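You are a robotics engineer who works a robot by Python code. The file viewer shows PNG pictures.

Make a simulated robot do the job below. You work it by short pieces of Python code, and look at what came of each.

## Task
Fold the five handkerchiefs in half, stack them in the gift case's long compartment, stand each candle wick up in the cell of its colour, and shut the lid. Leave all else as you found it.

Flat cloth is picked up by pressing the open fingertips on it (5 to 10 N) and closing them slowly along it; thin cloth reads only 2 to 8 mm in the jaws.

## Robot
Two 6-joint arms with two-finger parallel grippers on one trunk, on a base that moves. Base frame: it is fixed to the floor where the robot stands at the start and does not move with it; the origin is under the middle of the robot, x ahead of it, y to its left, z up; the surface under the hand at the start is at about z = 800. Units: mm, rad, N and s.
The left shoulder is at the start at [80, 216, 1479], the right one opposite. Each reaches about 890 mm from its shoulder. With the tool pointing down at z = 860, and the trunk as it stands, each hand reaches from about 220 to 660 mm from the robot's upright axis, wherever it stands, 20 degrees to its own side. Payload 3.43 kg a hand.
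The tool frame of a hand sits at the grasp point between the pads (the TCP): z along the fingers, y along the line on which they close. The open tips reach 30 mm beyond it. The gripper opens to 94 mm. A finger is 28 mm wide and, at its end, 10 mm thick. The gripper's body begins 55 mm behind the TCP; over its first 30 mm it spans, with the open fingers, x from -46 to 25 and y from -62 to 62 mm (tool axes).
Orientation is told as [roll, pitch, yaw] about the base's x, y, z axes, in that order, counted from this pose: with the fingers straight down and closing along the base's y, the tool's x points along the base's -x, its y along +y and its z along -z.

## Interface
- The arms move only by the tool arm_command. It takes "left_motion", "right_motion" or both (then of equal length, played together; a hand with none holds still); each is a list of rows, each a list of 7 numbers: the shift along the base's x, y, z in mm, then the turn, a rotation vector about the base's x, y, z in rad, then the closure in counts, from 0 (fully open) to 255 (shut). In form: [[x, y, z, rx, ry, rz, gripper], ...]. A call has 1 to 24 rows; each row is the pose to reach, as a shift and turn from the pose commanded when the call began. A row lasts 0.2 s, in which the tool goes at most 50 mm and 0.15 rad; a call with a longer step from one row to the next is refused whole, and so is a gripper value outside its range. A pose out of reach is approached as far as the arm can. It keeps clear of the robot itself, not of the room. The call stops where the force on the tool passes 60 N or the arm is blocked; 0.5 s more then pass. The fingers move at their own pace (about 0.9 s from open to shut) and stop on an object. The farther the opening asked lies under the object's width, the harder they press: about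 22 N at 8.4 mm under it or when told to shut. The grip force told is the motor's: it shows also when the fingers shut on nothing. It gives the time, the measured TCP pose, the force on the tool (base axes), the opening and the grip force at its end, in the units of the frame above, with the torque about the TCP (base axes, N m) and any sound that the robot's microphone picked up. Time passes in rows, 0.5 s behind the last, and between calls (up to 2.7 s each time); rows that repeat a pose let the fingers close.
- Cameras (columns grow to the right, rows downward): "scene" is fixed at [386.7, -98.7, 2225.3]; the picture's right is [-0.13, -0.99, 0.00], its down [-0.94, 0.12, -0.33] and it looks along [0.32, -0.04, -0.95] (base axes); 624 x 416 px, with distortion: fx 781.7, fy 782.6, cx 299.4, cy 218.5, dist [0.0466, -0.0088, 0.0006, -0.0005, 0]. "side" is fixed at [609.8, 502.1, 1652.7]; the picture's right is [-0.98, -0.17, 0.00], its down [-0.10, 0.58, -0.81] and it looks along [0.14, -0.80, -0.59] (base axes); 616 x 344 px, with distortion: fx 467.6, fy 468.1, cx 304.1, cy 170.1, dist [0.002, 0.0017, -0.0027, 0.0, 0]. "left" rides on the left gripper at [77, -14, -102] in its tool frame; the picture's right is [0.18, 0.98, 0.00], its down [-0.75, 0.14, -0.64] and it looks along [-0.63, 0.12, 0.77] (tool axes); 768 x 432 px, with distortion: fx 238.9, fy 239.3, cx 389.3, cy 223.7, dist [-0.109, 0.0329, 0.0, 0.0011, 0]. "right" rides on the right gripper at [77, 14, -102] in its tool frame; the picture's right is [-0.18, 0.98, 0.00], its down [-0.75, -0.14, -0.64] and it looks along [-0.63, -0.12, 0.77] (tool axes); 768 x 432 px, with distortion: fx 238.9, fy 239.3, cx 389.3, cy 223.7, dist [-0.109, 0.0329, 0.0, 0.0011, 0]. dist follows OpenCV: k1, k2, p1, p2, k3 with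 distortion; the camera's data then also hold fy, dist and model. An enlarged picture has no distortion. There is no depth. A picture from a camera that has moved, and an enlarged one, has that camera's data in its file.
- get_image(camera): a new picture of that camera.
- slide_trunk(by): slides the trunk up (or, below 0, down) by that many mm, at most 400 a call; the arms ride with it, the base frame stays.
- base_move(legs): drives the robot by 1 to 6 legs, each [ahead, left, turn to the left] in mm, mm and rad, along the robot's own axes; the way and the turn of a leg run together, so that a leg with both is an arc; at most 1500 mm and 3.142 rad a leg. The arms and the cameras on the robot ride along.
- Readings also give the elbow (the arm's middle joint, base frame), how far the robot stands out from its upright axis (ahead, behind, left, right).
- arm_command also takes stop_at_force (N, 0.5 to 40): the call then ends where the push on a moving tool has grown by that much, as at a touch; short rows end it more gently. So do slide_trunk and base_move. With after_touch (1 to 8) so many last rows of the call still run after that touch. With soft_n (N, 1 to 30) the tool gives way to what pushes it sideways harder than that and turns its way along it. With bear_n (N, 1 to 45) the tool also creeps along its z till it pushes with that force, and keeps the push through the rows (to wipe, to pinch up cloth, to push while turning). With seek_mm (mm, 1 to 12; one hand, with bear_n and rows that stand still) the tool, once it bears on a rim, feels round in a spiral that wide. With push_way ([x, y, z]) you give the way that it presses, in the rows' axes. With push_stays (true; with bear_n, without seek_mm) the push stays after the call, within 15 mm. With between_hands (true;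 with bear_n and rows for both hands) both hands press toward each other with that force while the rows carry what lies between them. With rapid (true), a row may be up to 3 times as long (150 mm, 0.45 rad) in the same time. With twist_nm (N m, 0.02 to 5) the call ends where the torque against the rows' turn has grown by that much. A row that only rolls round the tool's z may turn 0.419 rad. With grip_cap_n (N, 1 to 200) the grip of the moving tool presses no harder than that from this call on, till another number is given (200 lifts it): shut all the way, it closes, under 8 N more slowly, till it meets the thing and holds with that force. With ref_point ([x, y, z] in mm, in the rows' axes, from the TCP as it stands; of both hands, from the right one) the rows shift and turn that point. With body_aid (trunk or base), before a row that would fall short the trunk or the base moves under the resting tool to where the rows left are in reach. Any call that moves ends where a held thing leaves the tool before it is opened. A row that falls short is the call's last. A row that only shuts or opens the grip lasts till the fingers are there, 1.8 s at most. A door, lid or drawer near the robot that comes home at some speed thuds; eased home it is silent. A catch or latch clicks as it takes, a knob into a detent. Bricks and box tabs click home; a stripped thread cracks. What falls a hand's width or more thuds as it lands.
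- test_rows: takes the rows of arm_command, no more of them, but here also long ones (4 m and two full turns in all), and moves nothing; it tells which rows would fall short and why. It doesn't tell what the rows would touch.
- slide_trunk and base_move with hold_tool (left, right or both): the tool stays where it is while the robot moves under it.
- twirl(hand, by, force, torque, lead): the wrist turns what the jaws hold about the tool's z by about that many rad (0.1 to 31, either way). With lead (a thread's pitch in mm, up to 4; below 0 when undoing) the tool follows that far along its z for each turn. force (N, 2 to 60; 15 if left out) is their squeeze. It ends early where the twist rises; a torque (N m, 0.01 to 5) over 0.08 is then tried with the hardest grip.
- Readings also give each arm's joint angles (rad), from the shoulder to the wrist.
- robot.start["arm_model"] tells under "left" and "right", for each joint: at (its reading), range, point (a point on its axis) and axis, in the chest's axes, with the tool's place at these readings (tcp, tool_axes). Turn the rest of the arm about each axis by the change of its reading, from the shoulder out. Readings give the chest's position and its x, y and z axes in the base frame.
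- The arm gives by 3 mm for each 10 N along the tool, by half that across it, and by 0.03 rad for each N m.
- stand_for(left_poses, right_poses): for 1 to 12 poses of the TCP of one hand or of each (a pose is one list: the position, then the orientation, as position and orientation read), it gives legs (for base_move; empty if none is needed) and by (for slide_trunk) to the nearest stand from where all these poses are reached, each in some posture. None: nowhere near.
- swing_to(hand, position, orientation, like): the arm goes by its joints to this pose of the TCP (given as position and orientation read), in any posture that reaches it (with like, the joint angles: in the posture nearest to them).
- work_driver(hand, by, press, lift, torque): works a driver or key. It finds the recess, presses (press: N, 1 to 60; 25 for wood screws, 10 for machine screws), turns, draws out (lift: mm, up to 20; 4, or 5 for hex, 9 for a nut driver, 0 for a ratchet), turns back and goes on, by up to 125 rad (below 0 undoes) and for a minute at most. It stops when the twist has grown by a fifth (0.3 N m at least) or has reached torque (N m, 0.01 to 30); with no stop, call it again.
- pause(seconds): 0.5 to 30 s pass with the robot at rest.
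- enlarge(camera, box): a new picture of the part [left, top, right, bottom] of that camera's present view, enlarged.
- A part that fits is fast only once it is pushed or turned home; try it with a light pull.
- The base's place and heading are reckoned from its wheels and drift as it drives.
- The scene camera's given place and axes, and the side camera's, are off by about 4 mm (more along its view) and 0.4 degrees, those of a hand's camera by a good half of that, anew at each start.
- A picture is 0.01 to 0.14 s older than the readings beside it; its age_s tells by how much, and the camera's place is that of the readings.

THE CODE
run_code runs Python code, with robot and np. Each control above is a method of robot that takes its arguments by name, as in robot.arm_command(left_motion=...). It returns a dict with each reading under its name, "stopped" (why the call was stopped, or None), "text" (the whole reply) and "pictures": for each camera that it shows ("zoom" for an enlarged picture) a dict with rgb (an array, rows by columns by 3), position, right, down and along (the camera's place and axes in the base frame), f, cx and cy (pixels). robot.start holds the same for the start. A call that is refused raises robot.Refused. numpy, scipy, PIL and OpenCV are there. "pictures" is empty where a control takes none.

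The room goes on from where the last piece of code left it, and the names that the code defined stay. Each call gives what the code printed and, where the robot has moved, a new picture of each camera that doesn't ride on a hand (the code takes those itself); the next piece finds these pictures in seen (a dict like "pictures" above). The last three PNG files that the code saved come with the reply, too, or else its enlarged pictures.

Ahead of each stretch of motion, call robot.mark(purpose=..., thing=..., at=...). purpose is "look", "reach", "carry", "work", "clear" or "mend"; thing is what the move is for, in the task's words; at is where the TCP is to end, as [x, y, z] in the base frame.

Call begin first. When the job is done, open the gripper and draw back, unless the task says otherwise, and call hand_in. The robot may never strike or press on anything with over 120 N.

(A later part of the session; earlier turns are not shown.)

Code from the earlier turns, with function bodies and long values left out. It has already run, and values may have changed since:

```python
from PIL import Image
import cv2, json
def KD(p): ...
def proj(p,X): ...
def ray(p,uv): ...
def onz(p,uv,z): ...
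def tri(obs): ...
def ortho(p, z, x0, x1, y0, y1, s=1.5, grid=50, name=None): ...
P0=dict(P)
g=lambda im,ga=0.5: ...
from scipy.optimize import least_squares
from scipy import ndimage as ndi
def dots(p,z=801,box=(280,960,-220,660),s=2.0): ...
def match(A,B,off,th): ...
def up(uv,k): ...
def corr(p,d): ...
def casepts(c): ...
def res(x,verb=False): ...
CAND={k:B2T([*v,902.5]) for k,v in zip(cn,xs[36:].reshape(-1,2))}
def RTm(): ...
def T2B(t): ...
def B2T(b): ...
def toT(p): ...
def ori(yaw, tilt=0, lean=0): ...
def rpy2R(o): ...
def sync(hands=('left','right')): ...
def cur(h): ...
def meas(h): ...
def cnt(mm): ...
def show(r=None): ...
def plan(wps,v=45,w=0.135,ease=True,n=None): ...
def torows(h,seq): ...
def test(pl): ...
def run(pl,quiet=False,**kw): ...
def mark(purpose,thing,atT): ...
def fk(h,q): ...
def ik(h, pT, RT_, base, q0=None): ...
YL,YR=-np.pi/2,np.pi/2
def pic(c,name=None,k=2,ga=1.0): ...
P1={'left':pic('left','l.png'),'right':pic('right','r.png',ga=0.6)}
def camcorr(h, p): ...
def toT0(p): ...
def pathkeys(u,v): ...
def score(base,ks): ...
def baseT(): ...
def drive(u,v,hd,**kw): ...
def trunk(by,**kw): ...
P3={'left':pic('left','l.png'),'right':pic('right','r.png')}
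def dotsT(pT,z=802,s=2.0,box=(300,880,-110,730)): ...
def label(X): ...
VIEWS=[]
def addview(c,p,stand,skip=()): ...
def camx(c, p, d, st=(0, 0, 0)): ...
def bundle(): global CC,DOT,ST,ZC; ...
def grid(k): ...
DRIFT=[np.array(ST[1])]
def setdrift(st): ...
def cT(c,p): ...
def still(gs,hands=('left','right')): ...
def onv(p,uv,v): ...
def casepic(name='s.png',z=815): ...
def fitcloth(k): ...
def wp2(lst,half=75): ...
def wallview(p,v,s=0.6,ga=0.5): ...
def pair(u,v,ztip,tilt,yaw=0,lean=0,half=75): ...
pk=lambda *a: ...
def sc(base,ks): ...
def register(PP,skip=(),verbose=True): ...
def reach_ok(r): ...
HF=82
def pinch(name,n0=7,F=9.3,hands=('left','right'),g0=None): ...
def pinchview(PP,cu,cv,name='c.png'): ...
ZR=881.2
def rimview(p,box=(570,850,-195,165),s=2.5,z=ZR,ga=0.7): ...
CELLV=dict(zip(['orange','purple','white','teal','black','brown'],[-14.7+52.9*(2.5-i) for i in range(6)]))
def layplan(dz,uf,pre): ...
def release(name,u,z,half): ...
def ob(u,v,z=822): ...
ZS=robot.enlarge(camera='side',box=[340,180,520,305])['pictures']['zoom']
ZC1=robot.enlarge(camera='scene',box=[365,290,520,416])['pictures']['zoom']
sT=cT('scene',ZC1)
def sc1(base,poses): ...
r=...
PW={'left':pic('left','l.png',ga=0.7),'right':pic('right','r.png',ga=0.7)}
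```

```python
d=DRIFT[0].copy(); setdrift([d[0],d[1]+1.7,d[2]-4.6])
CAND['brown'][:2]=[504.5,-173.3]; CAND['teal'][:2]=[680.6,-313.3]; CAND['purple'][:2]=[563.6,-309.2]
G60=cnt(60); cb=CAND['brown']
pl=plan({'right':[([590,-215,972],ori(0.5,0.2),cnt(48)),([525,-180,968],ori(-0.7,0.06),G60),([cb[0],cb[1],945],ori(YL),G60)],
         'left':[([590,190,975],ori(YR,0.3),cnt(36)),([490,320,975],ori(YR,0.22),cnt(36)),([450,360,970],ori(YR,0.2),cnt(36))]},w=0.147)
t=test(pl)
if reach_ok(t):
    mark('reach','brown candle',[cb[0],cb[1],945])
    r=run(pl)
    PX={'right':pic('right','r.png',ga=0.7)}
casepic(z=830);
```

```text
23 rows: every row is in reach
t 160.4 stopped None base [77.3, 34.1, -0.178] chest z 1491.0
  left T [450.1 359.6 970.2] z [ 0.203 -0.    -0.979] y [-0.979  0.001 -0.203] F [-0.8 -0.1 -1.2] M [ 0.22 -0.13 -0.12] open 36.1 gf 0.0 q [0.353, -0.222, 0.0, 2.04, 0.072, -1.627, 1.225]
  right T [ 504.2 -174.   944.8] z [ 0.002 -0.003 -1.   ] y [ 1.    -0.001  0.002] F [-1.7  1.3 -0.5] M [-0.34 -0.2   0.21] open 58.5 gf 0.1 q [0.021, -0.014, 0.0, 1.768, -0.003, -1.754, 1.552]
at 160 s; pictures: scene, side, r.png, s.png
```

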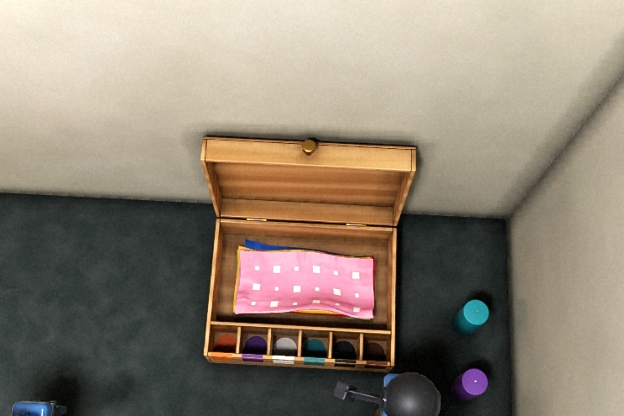

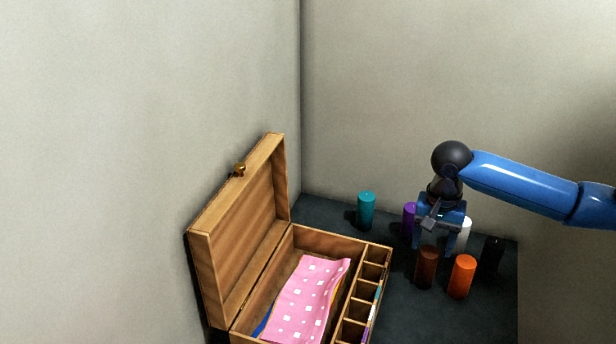

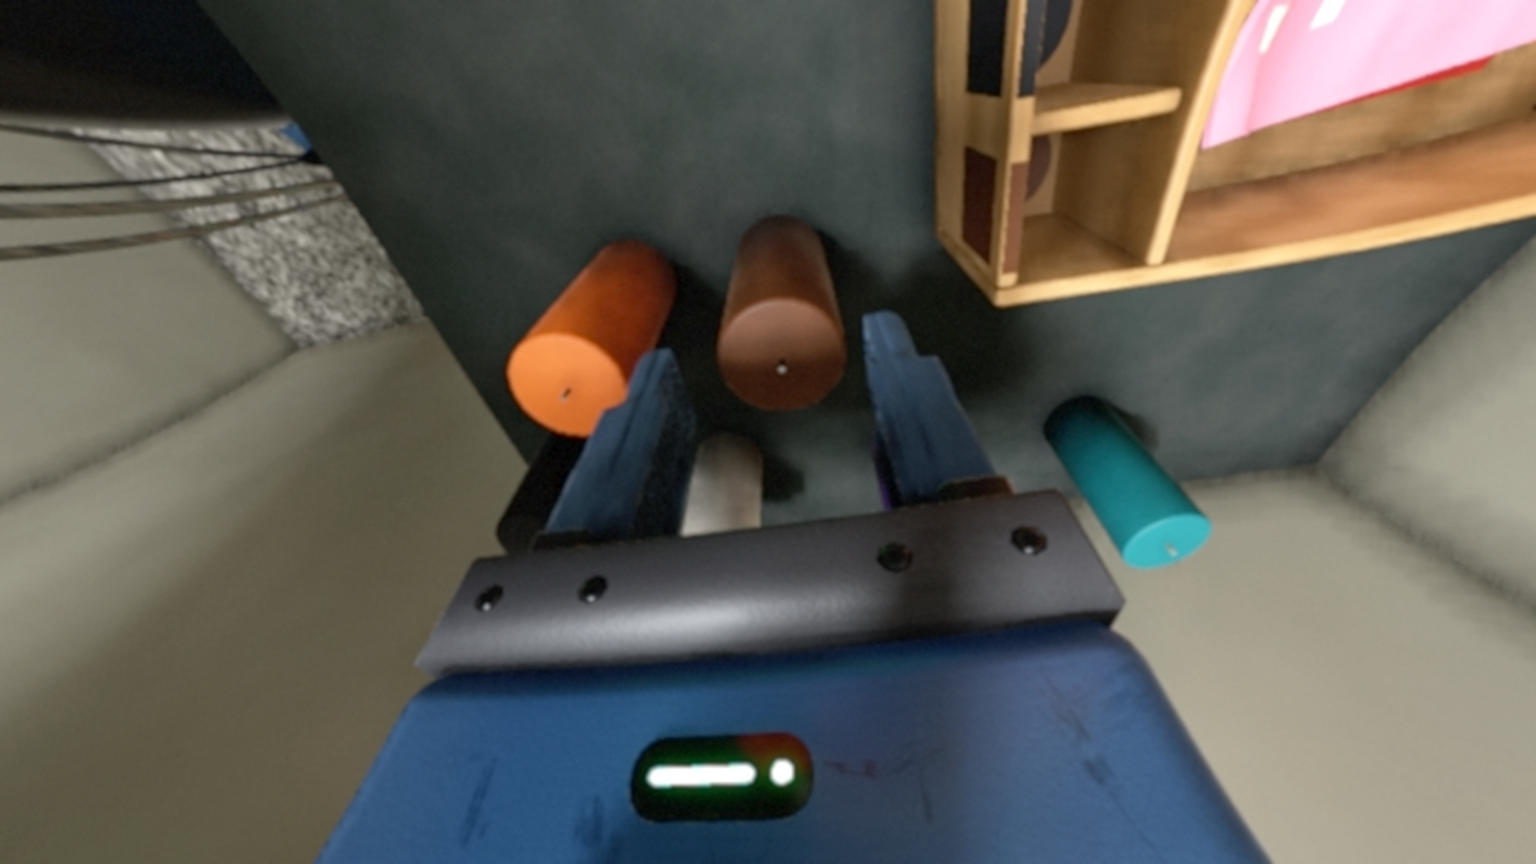

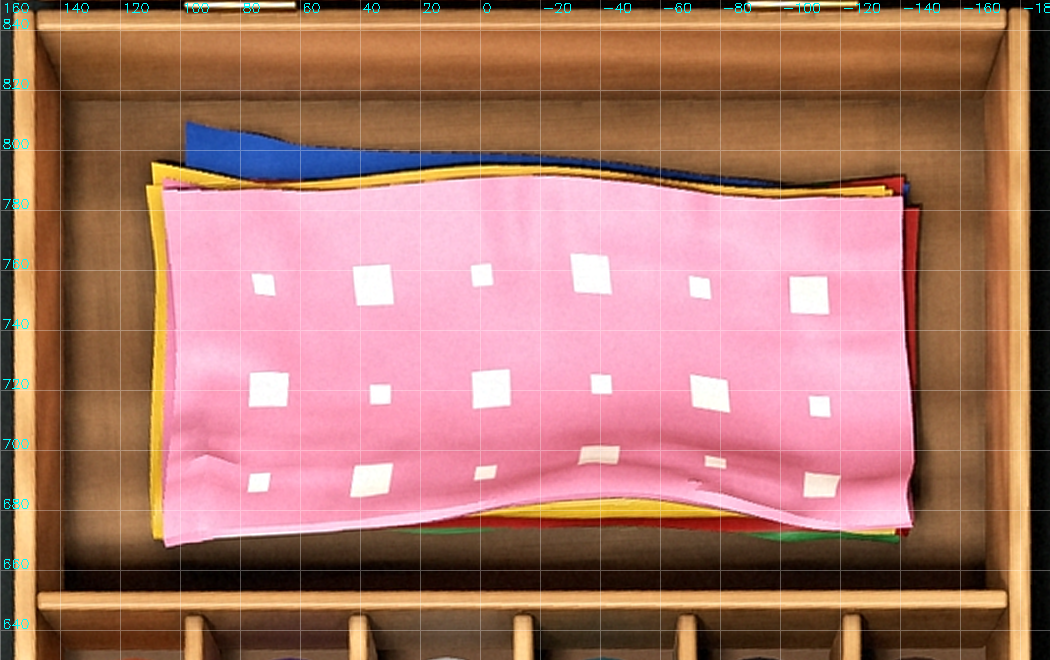

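```python
ZT=902.5
def zoomR(box,c='right'):
    z=robot.enlarge(camera=c,box=list(box))['pictures']['zoom']; return z
def drawm(pT,circles=(),rects=(),k=2,ga=0.6,name=None):
    im=cv2.resize(g(pT['rgb'],ga),None,fx=k,fy=k,interpolation=cv2.INTER_CUBIC)
    def poly(X,col,dash=True):
        uv=(proj(pT,X)+0.5)*k-0.5
        for i in range(0,len(uv)-1,2 if dash else 1):
            if uv[i].min()>-3000 and uv[i+1].min()>-3000: cv2.line(im,tuple((uv[i]*16).round().astype(int)),tuple((uv[i+1]*16).round().astype(int)),col,1,cv2.LINE_AA,4)
    t=np.linspace(0,2*np.pi,73)
    for (u,v,z,r_) in circles: poly(np.c_[u+r_*np.cos(t),v+r_*np.sin(t),np.full_like(t,z)],(0,255,0))
    for (u0,u1,v0,v1,z) in rects:
        c=np.array([[u0,v0,z],[u1,v0,z],[u1,v1,z],[u0,v1,z],[u0,v0,z]],float)
        poly(np.vstack([np.linspace(c[i],c[i+1],20) for i in range(4)]),(0,255,255))
    if name: Image.fromarray(im).save(name)
    return im
def cellrect(k,du=0,dv=0): return (591.8+du,638.6+du,CELLV[k]-23.4+dv,CELLV[k]+23.4+dv,ZR)
ZA=zoomR([330,40,620,215]); pT=cT('right',ZA)
drawm(pT,[(cb[0],cb[1],ZT,22),(cb[0],cb[1],801,22)],[cellrect('brown'),cellrect('black'),(585.2,832.5,-177.6,148.2,ZR)],name='a.png')
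ZB=zoomR([240,100,440,225]); pT=cT('right',ZB); co=CAND['orange']
drawm(pT,[(cb[0],cb[1],ZT,22),(cb[0],cb[1],801,22),(co[0],co[1],ZT,22),(co[0],co[1],801,22)],name='b.png');
```

```text
at 160 s; pictures: a.png, b.png
```

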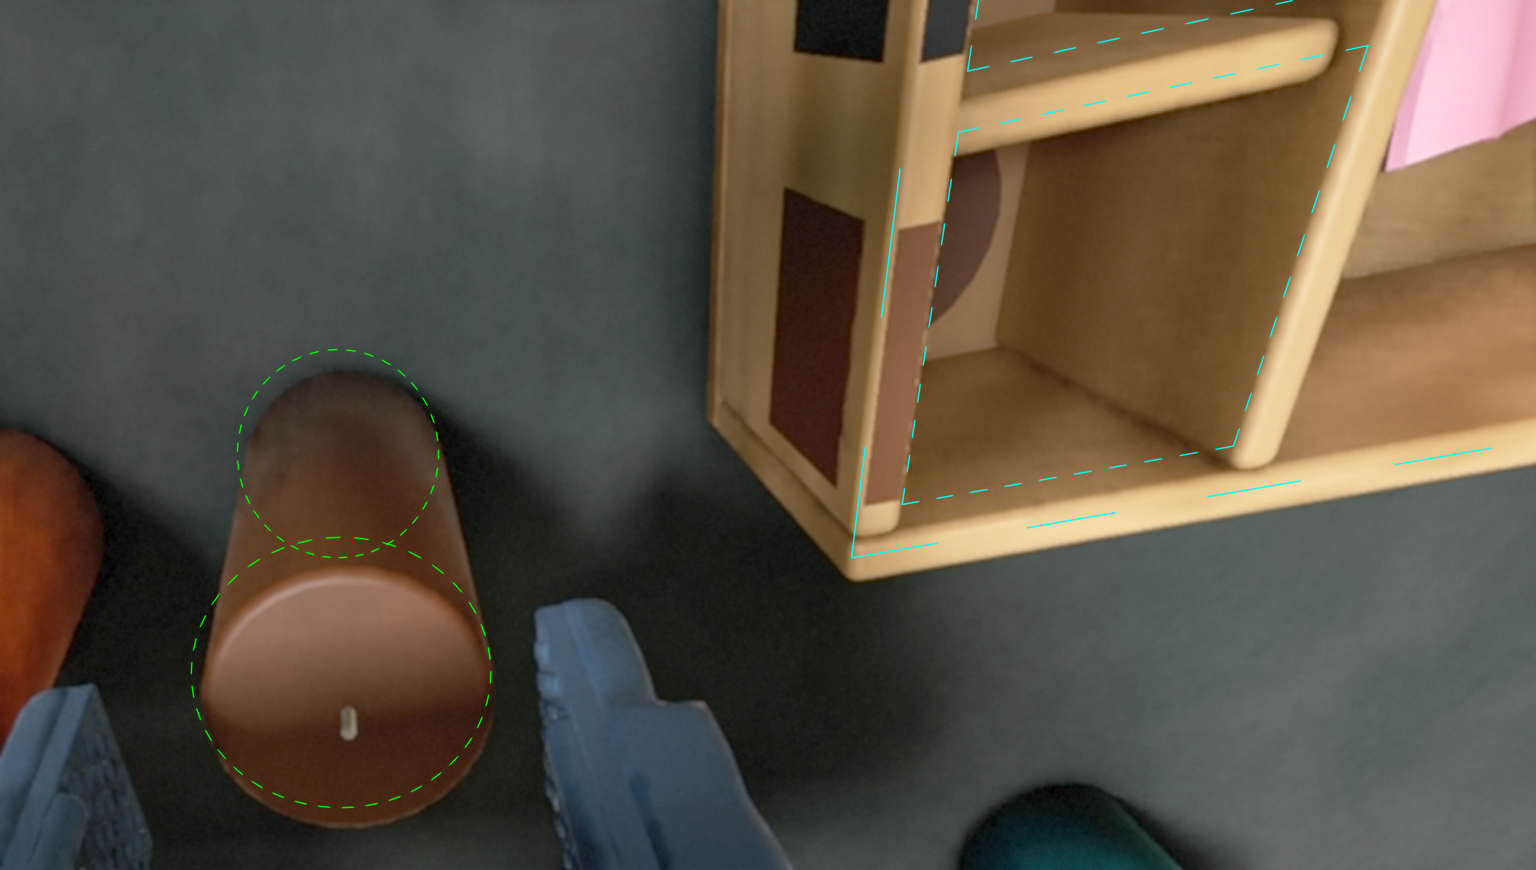

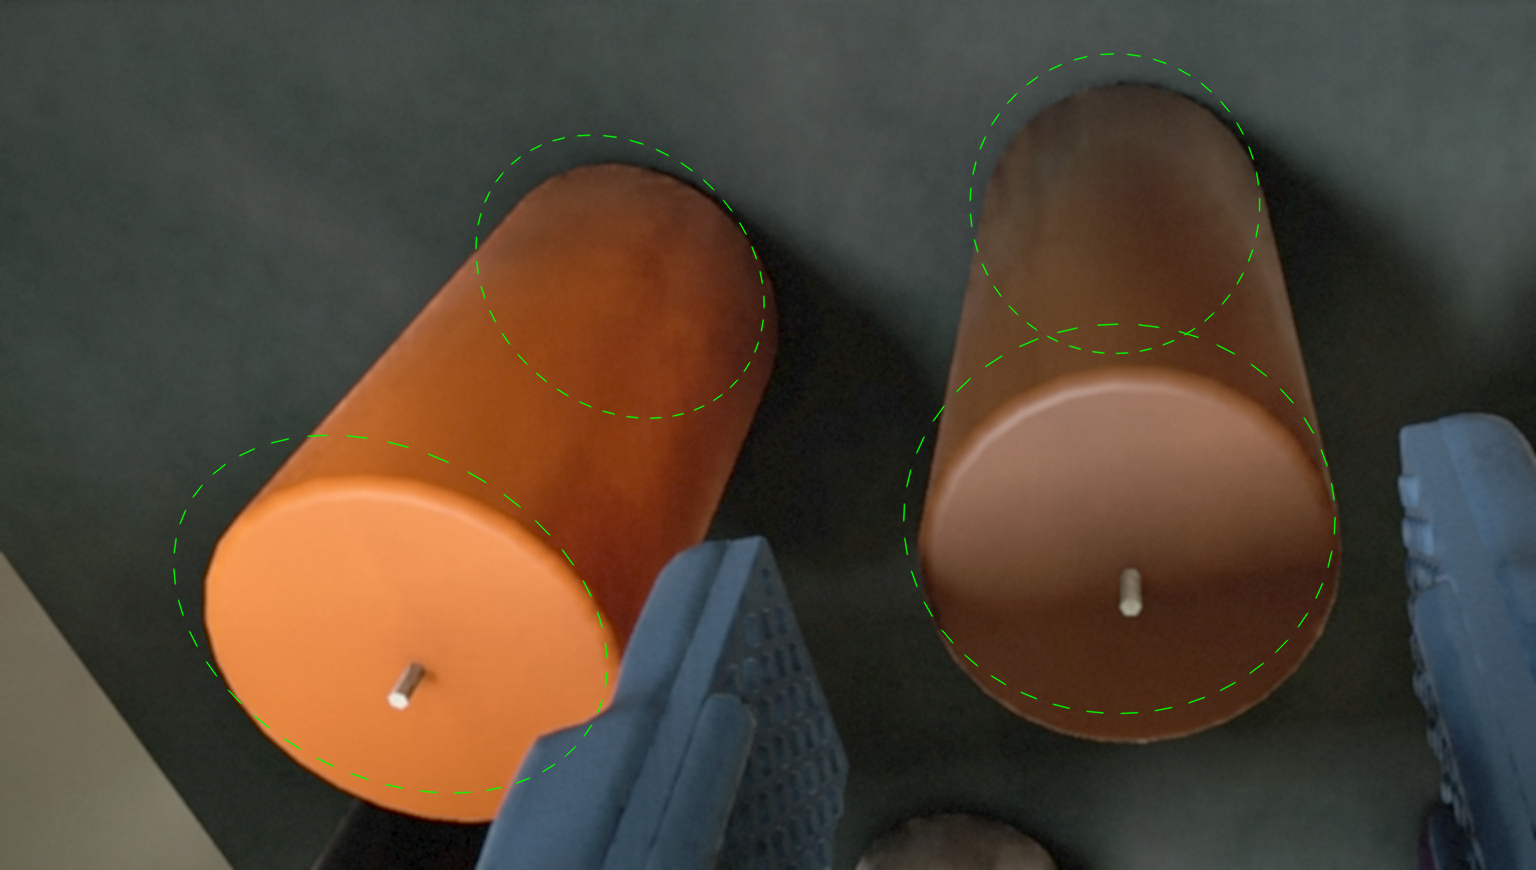

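```python
def blob(p,uv,rad=3):
    im=p['rgb'].astype(float).min(2); x,y=int(round(uv[0])),int(round(uv[1]))
    w=im[y-rad:y+rad+1,x-rad:x+rad+1]; w=np.clip(w-(w.max()+np.median(w))/2,0,None); r_,c_=ndi.center_of_mass(w); return np.array([x-rad+c_,y-rad+r_])
D5=DRIFT[0].copy()
# (picture, stand, feature, pixel)
OB=[(PW['right'],5,'teal',blob(PW['right'],up((695,221),2))),(PW['right'],5,'purple',blob(PW['right'],up((1122,203),2))),(PW['right'],5,'brown',blob(PW['right'],up((1201,573),2))),
    (ZB,5,'brown',up((1130,607),2)),(ZB,5,'orange',up((399,701),2)),(PX['right'],5,'teal',blob(PX['right'],up((1174,553),2),2)),
    (P0['right'],0,'black',blob(P0['right'],up((524,141),2))),(P0['right'],0,'brown',blob(P0['right'],up((753,435),2))),(P0['right'],0,'orange',blob(P0['right'],up((754,288),2),2)),
    (P0['right'],0,'white',up((473,337),2)),
    (P1['right'],0,'black',up((370,79),2)),(P1['right'],0,'white',up((143,146),2)),(P1['right'],0,'purple',up((113,350),2)),(P1['right'],0,'brown',up((449,437),2)),(P1['right'],0,'orange',up((516,343),2)),(P1['right'],0,'teal',up((101,476),2)),
    (P3['right'],1,'brown',up((87,503),2))]
SOB=[('teal',up((1279,210),3)),('purple',up((1263,897),3)),('brown',up((452,1210),3))]
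RV=[v for v in VIEWS if v['c']=='right']
names=list(CAND)
def unp(x): return x[:6],x[6:9],x[9:12],x[12],x[13:25].reshape(6,2),x[25]
def f(x,verb=False):
    cc,s1,s5,zw,cp,zc=unp(x); st={0:np.zeros(3),1:s1,5:s5}; r=[]
    for p,s_,k,uv in OB:
        q=camx('right',p,cc,st[s_]); X=np.r_[cp[names.index(k)],zw]; e=(proj(q,X)-uv)*239/p['f']; r+=list(e/0.6)
        if verb: print(k,s_,e.round(1))
    for k,uv in SOB: r+=list((onz(cT('scene',ZC1),uv,zw)[:2]-cp[names.index(k)])/2.0)
    for v in RV:
        q=camx('right',v['p'],cc,st[v['stand']]); L=list(v['dots']); L=[l for l in L if l in DOT]
        X=np.array([[*DOT[l],zc] for l in L]); e=proj(q,X)-np.array([v['dots'][l] for l in L]); r+=list(e.ravel()/1.2/np.sqrt(max(1,len(L)/12)))
    r+=list(cc[:3]/0.004)+list(cc[3:]/2.0)+[(zc-802.6)/1.0,s5[0]/0.004]
    return np.array(r)
x0=np.r_[CC['right'],ST[1],D5,910,np.array([CAND[k][:2] for k in names]).ravel(),802.6]
s=least_squares(f,x0,loss='soft_l1',x_scale='jac'); f(s.x,True); print(unp(s.x)); print(names,D5)
```

```text
teal 5 [ 0.3 -0.2]
purple 5 [-0.  -0.4]
brown 5 [-0.2 -1.5]
brown 5 [-0.5 -1.1]
orange 5 [-0.1 -0.4]
teal 5 [1.5 0.4]
black 0 [-0.  -0.3]
brown 0 [0.  0.1]
orange 0 [-0.5  0.2]
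white 0 [-0.  -0.6]
black 0 [-0.2  0.3]
white 0 [-0.2  0.4]
purple 0 [0.4 0.1]
brown 0 [ 0.9 -0. ]
orange 0 [ 0.1 -0.1]
teal 0 [ 0.1 -0.2]
brown 1 [-0.6  0.8]
(array([-0.006,  0.004, -0.003,  1.087, -1.359, -1.008]), array([-0.   ,  2.084,  0.94 ]), array([-0.009,  5.521,  0.545]), np.float64(910.0803949116147), array([[ 679.902, -312.964],
       [ 562.494, -307.894],
       [ 504.523, -173.016],
       [ 426.931, -170.163],
       [ 445.379, -298.809],
       [ 369.543, -249.944]]), np.float64(802.9595137047763))
['teal', 'purple', 'brown', 'orange', 'white', 'black'] [ 0.001  3.392 -2.38 ]
at 160 s; pictures: none, as the robot has not moved
```

```python
cc,s1,s5,zw,cp,zc=unp(s.x); CCold=dict(CC); CC['right']=cc.copy(); setdrift(s5)
for k,p_ in zip(names,cp): CAND[k][:2]=p_
cb=CAND['brown']; co=CAND['orange']
a=drawm(cT('right',ZA),[(cb[0],cb[1],ZT,22),(cb[0],cb[1],801,22)],[cellrect('brown'),cellrect('black'),(585.2,832.5,-177.6,148.2,ZR)],name='a.png')
drawm(cT('right',PW['right']),[(*CAND[k][:2],z,22) for k in CAND for z in (801,ZT)],[(585.2,832.5,-177.6,148.2,ZR),(585.2,832.5,-177.6,148.2,801)],name='b.png')
drawm(cT('right',PX['right']),[(*CAND[k][:2],z,22) for k in CAND for z in (801,ZT)],[(585.2,832.5,-177.6,148.2,ZR),(585.2,832.5,-177.6,148.2,801)],name='c.png')
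show()
```

```text
t 160.4 stopped None base [77.3, 34.1, -0.178] chest z 1491.0
  left T [454.4 362.5 970.2] z [ 0.203 -0.002 -0.979] y [-0.979  0.011 -0.203] F [-0.8 -0.1 -1.2] M [ 0.22 -0.14 -0.12] open 36.1 gf 0.0 q [0.353, -0.222, 0.0, 2.04, 0.072, -1.627, 1.225]
  right T [ 503.1 -171.5  944.8] z [ 0.002 -0.003 -1.   ] y [ 1.    -0.011  0.002] F [-1.7  1.3 -0.5] M [-0.34 -0.2   0.21] open 58.5 gf 0.1 q [0.021, -0.014, 0.0, 1.768, -0.003, -1.754, 1.552]
at 160 s; pictures: a.png, b.png, c.png
```

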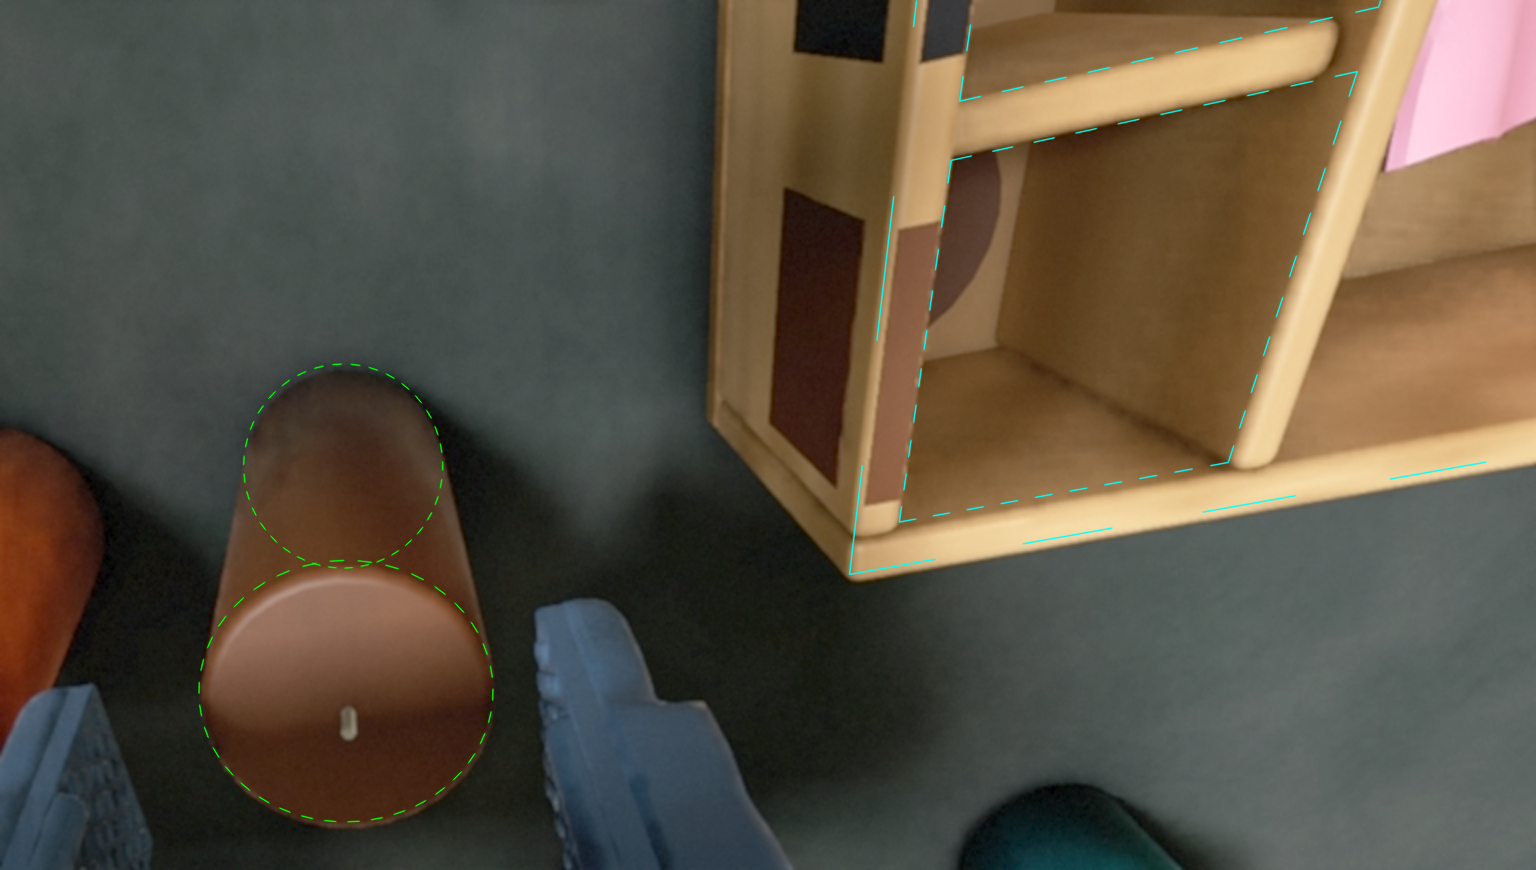

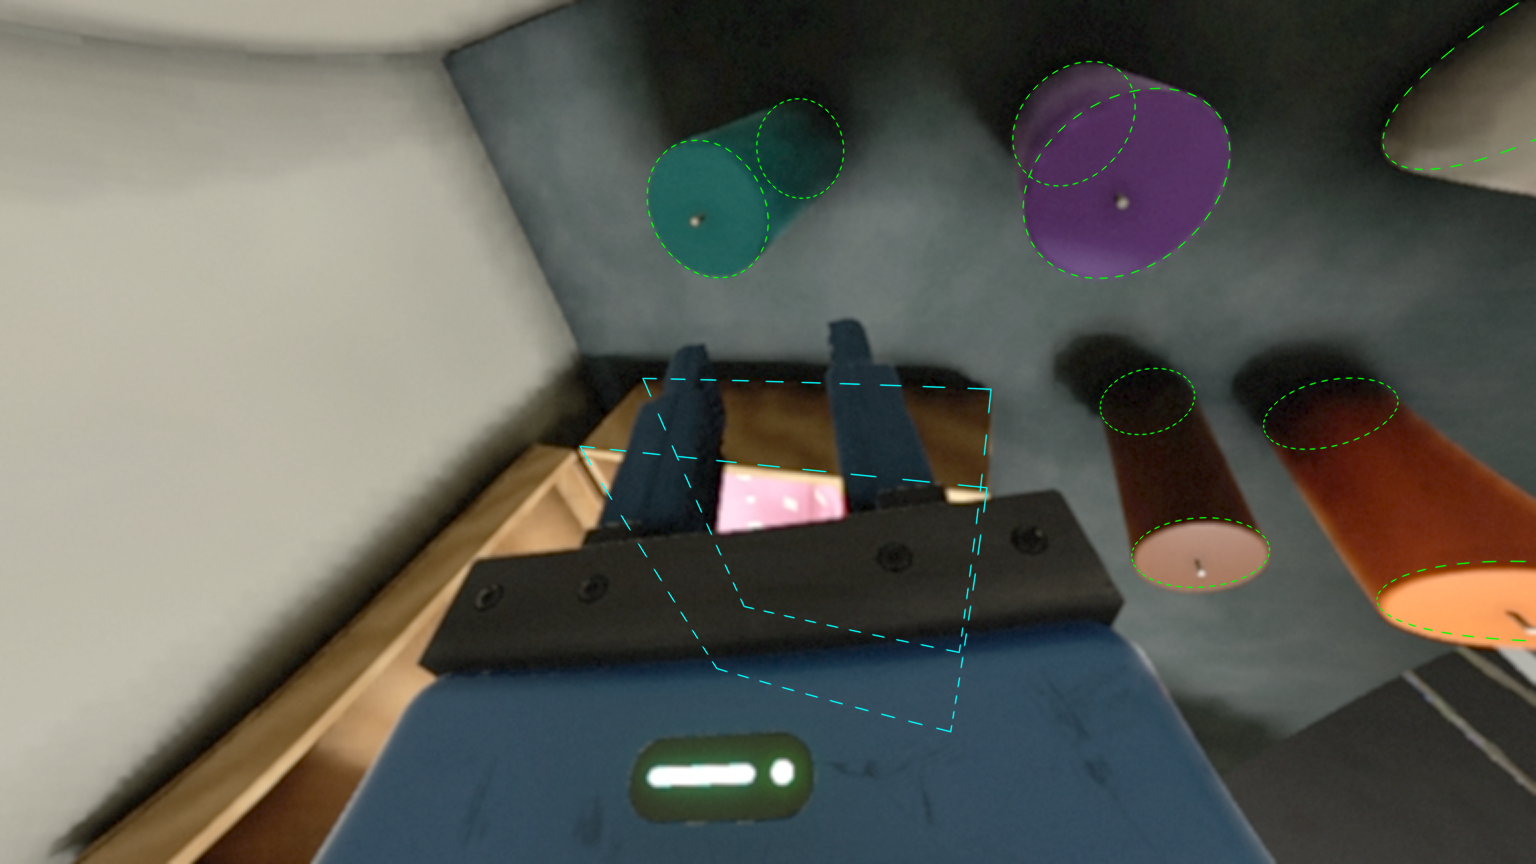

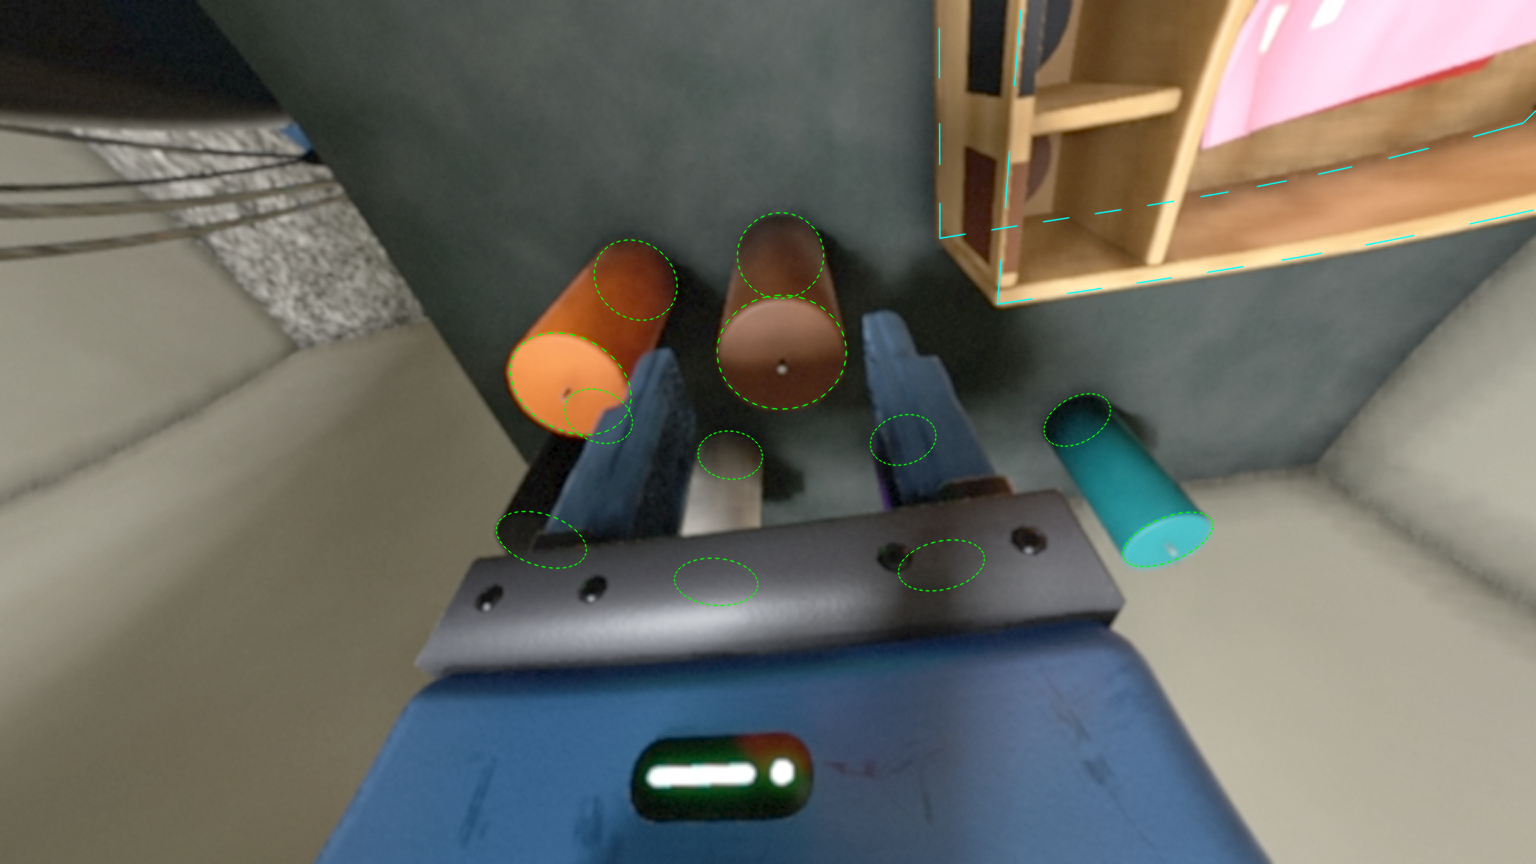

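```python
pT=cT('right',ZA); C,dd=ray(pT,up((1000,345),2)); print('floor corner',(C+dd*(638.6-C[0])/dd[0]).round(1),(C+dd*(-170.6-C[1])/dd[1]).round(1))
RC=ori(YL); ZG=910.5; GC=cnt(35.5); CU=615.2
def R1(lst): return {'right':lst}
def grasp(name,p):
    mark('reach',name+' candle',[p[0],p[1],ZG])
    pl=plan(R1([([p[0],p[1],ZG+16],RC,G60),([p[0],p[1],ZG],RC,G60)]),v=[14,10])
    pl['right']+=[(np.array([p[0],p[1],ZG]),RC,GC)]
    return run(pl)
sync(['right'])
r=grasp('brown',[504.6,-173.7])
PY={'right':pic('right','r.png',ga=0.7)}
```

```text
floor corner [ 638.6 -171.1  808.9] [ 637.8 -170.6  810.5]
t 162.4 stopped None base [77.3, 34.1, -0.178] chest z 1491.0
  left T [454.5 362.4 970.2] z [ 0.203 -0.002 -0.979] y [-0.979  0.011 -0.203] F [-1.  -0.1 -1.3] M [ 0.19 -0.17 -0.12] open 36.1 gf 0.1 q [0.353, -0.222, 0.0, 2.04, 0.072, -1.627, 1.227]
  right T [ 504.4 -173.8  910.4] z [ 0.     0.005 -1.   ] y [ 1.    -0.001  0.   ] F [-0.5  1.7 -1. ] M [-0.23  0.06  0.04] open 43.4 gf 18.0 q [0.031, -0.01, 0.0, 1.658, 0.005, -1.648, 1.532]
at 162 s; pictures: scene, side, r.png
```

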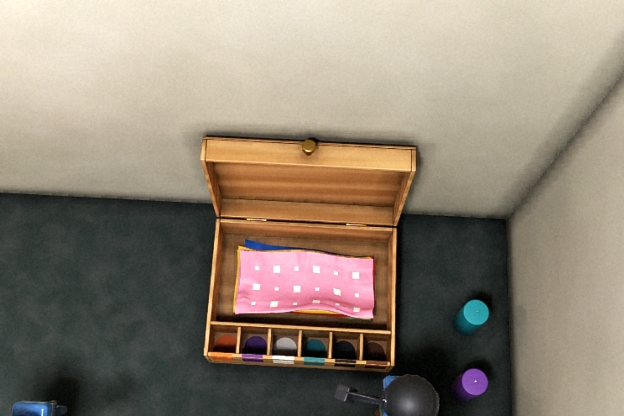

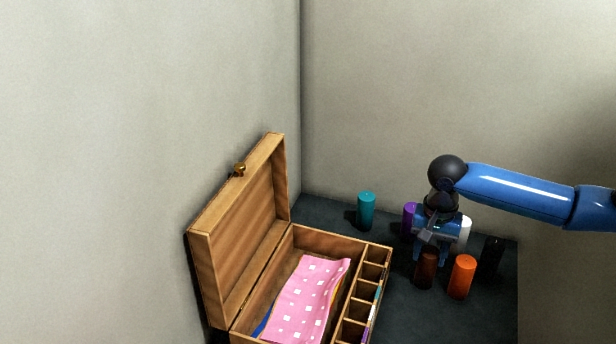

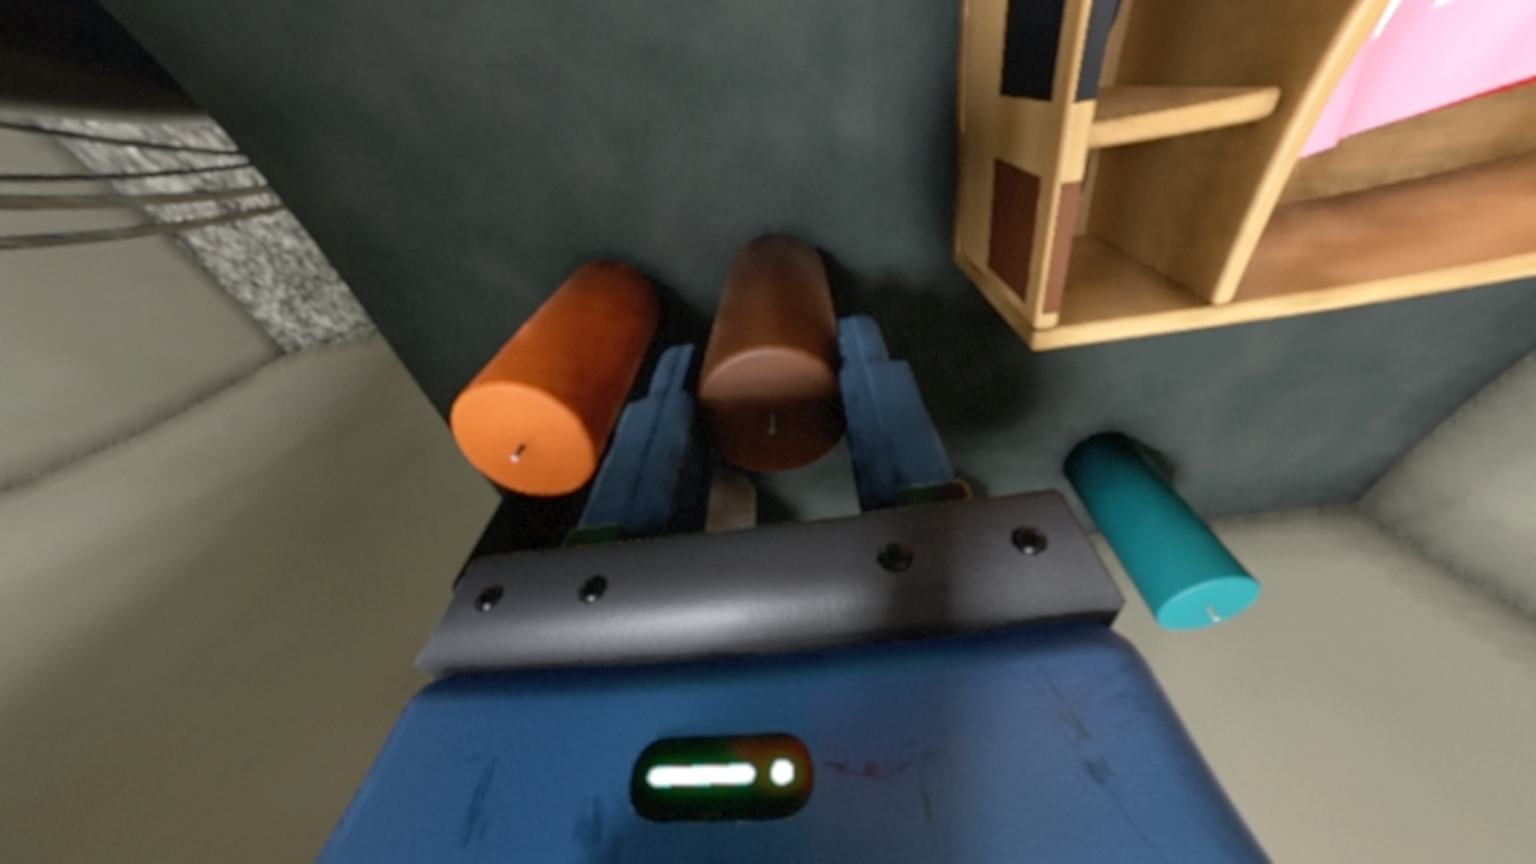

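```python
ZH=995.0
def carry(name,vias,v,du=0,dv=0):
    tgt=[CU+du,CELLV[name]+dv,ZH]
    pl=plan(R1([(p,ori(YL,t),GC) for p,t in vias]+[(tgt,RC,GC)]),v=v)
    if not reach_ok(test(pl)): return None
    mark('carry',name+' candle',[tgt[0],tgt[1],918.5]); return run(pl)
def hoverview(name,fn='a.png'):
    Z=zoomR([318,85,462,166]); pT=cT('right',Z); p,R=meas('right')
    b=p+R@FOOT
    drawm(pT,[(b[0],b[1],b[2],22)],[cellrect(name)],name=fn,ga=0.5); print('foot',b.round(1),'cell',CU,CELLV[name]); return Z,b
p,R=meas('right'); FOOT=R.T@(np.array([p[0],p[1],801.])-p)
r=carry('brown',[([506,-173.5,960],0),([528,-168,1000],0),([590,-152,1004],0)],v=[22,28,28,14])
ZH1,b=hoverview('brown')
pic('right','r.png',ga=0.7);
```

```text
10 rows: every row is in reach
t 165.4 stopped None base [77.3, 34.1, -0.178] chest z 1491.0
  left T [454.7 362.4 970.2] z [ 0.203 -0.002 -0.979] y [-0.979  0.011 -0.203] F [-0.9  0.  -1.2] M [ 0.19 -0.14 -0.12] open 36.1 gf 0.0 q [0.353, -0.222, 0.0, 2.04, 0.072, -1.627, 1.227]
  right T [ 615.2 -146.1  994.2] z [ 0.     0.005 -1.   ] y [ 1.    -0.001  0.   ] F [-1.6  0.6 -1.8] M [-0.08 -0.06  0.09] open 43.4 gf 18.2 q [-0.038, 0.311, 0.0, 1.508, 0.005, -1.819, 1.602]
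foot [ 615.2 -146.1  884.8] cell 615.2 -146.95
at 165 s; pictures: scene, side, a.png, r.png
```

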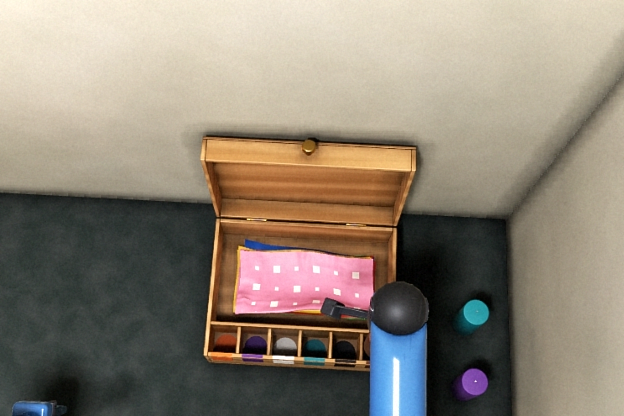

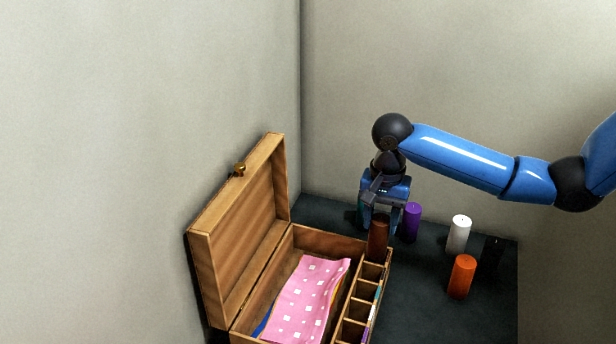

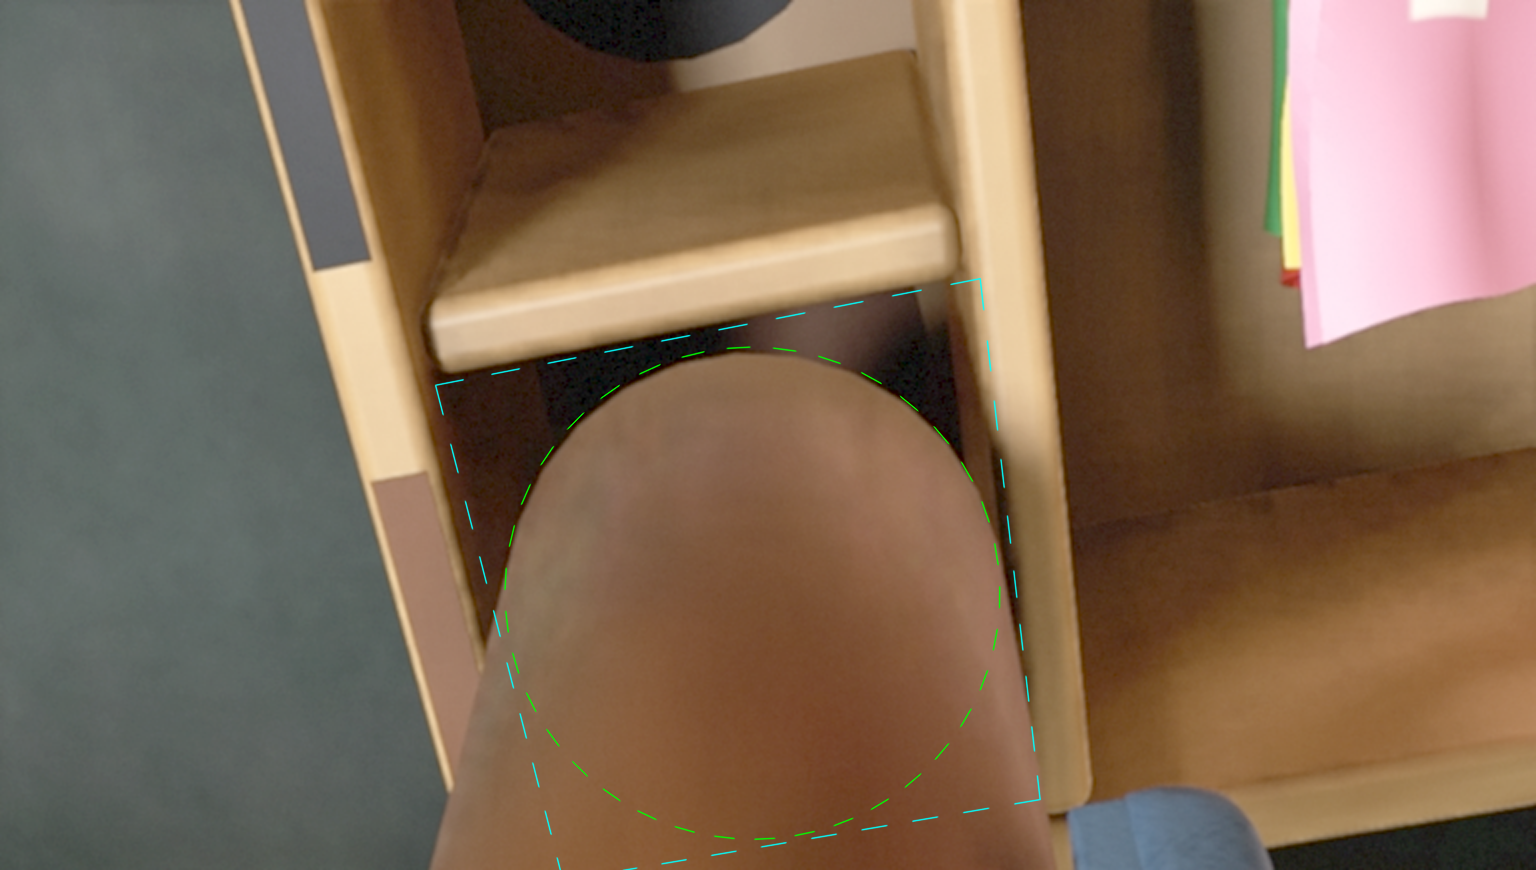

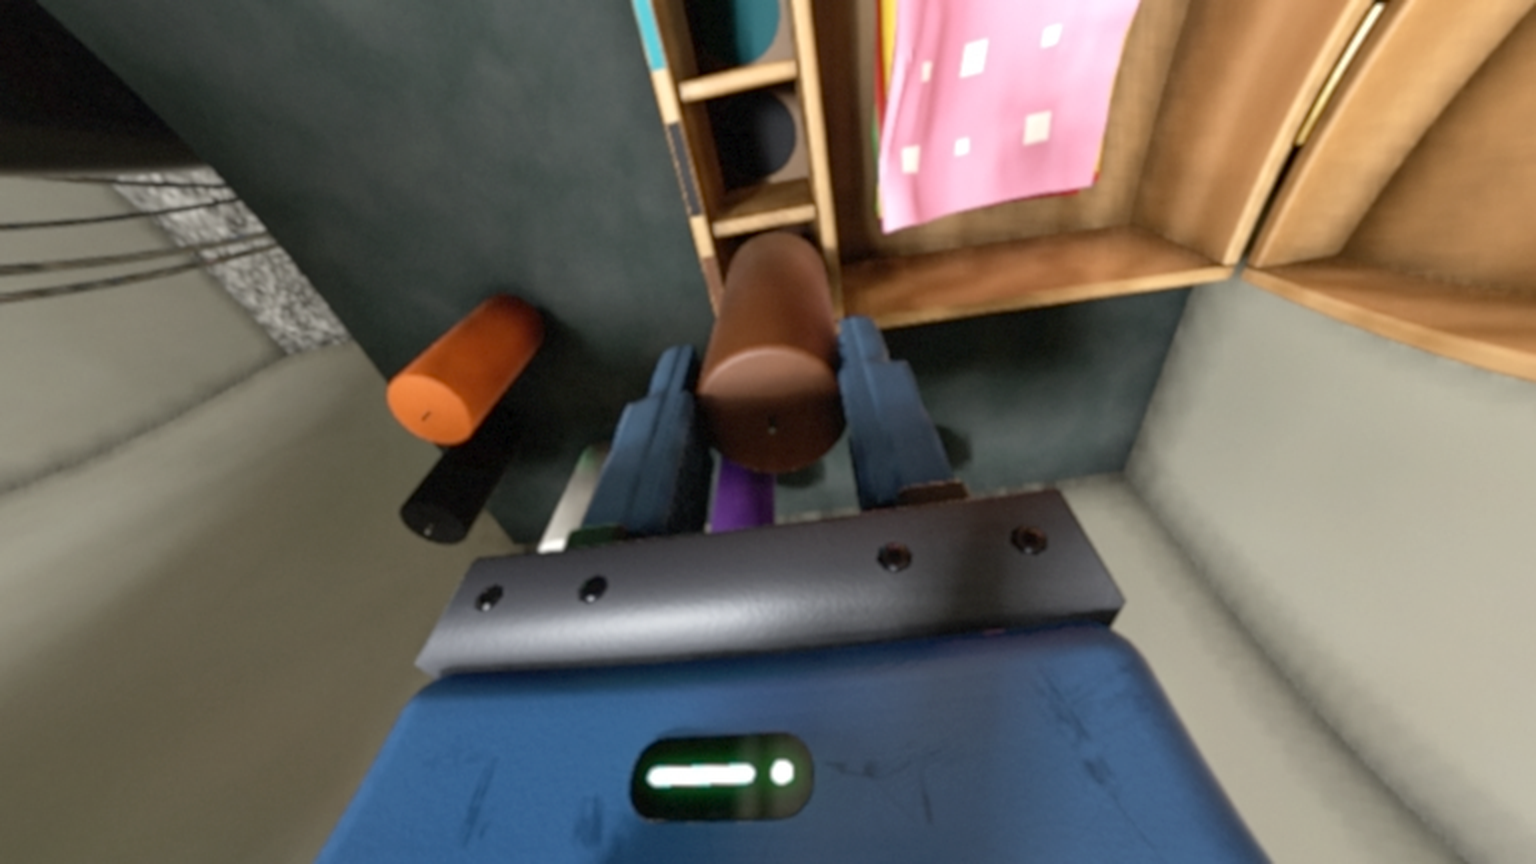

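```python
show()
def insert(name,du,dv,zend=915.5):
    p,R,_=cur('right'); u,v=p[0]+du,p[1]+dv
    mark('carry',name+' candle',[u,v,918.5])
    pl=plan(R1([([u,v,p[2]-2],R,GC),([u,v,p[2]-14],R,GC),([u,v,925],R,GC),([u,v,zend],R,GC)]),v=[3,4,10,3],ease=False)
    return run(pl,stop_at_force=7)
r=insert('brown',-0.9,-0.3)
pic('right','r.png',ga=0.7);
```

```text
t 165.4 stopped None base [77.3, 34.1, -0.178] chest z 1491.0
  left T [454.7 362.4 970.2] z [ 0.203 -0.002 -0.979] y [-0.979  0.011 -0.203] F [-0.9  0.  -1.2] M [ 0.19 -0.14 -0.12] open 36.1 gf 0.0 q [0.353, -0.222, 0.0, 2.04, 0.072, -1.627, 1.227]
  right T [ 615.2 -146.1  994.2] z [ 0.     0.005 -1.   ] y [ 1.    -0.001  0.   ] F [-1.6  0.6 -1.8] M [-0.08 -0.06  0.09] open 43.4 gf 18.2 q [-0.038, 0.311, 0.0, 1.508, 0.005, -1.819, 1.602]
t 169.3 stopped None base [77.3, 34.1, -0.178] chest z 1491.1
  left T [454.  362.7 970.4] z [ 0.203 -0.002 -0.979] y [-0.979  0.011 -0.203] F [-0.9 -0.1 -1.1] M [ 0.19 -0.13 -0.12] open 36.1 gf 0.0 q [0.353, -0.222, 0.0, 2.039, 0.072, -1.625, 1.227]
  right T [ 614.4 -146.6  918.4] z [ 0.002  0.004 -1.   ] y [ 1.    -0.001  0.002] F [0.6 0.8 3.4] M [-0.25  0.05  0.19] open 43.4 gf 18.1 q [-0.037, 0.307, 0.0, 1.274, 0.003, -1.58, 1.6]
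at 169 s; pictures: scene, side, r.png
```

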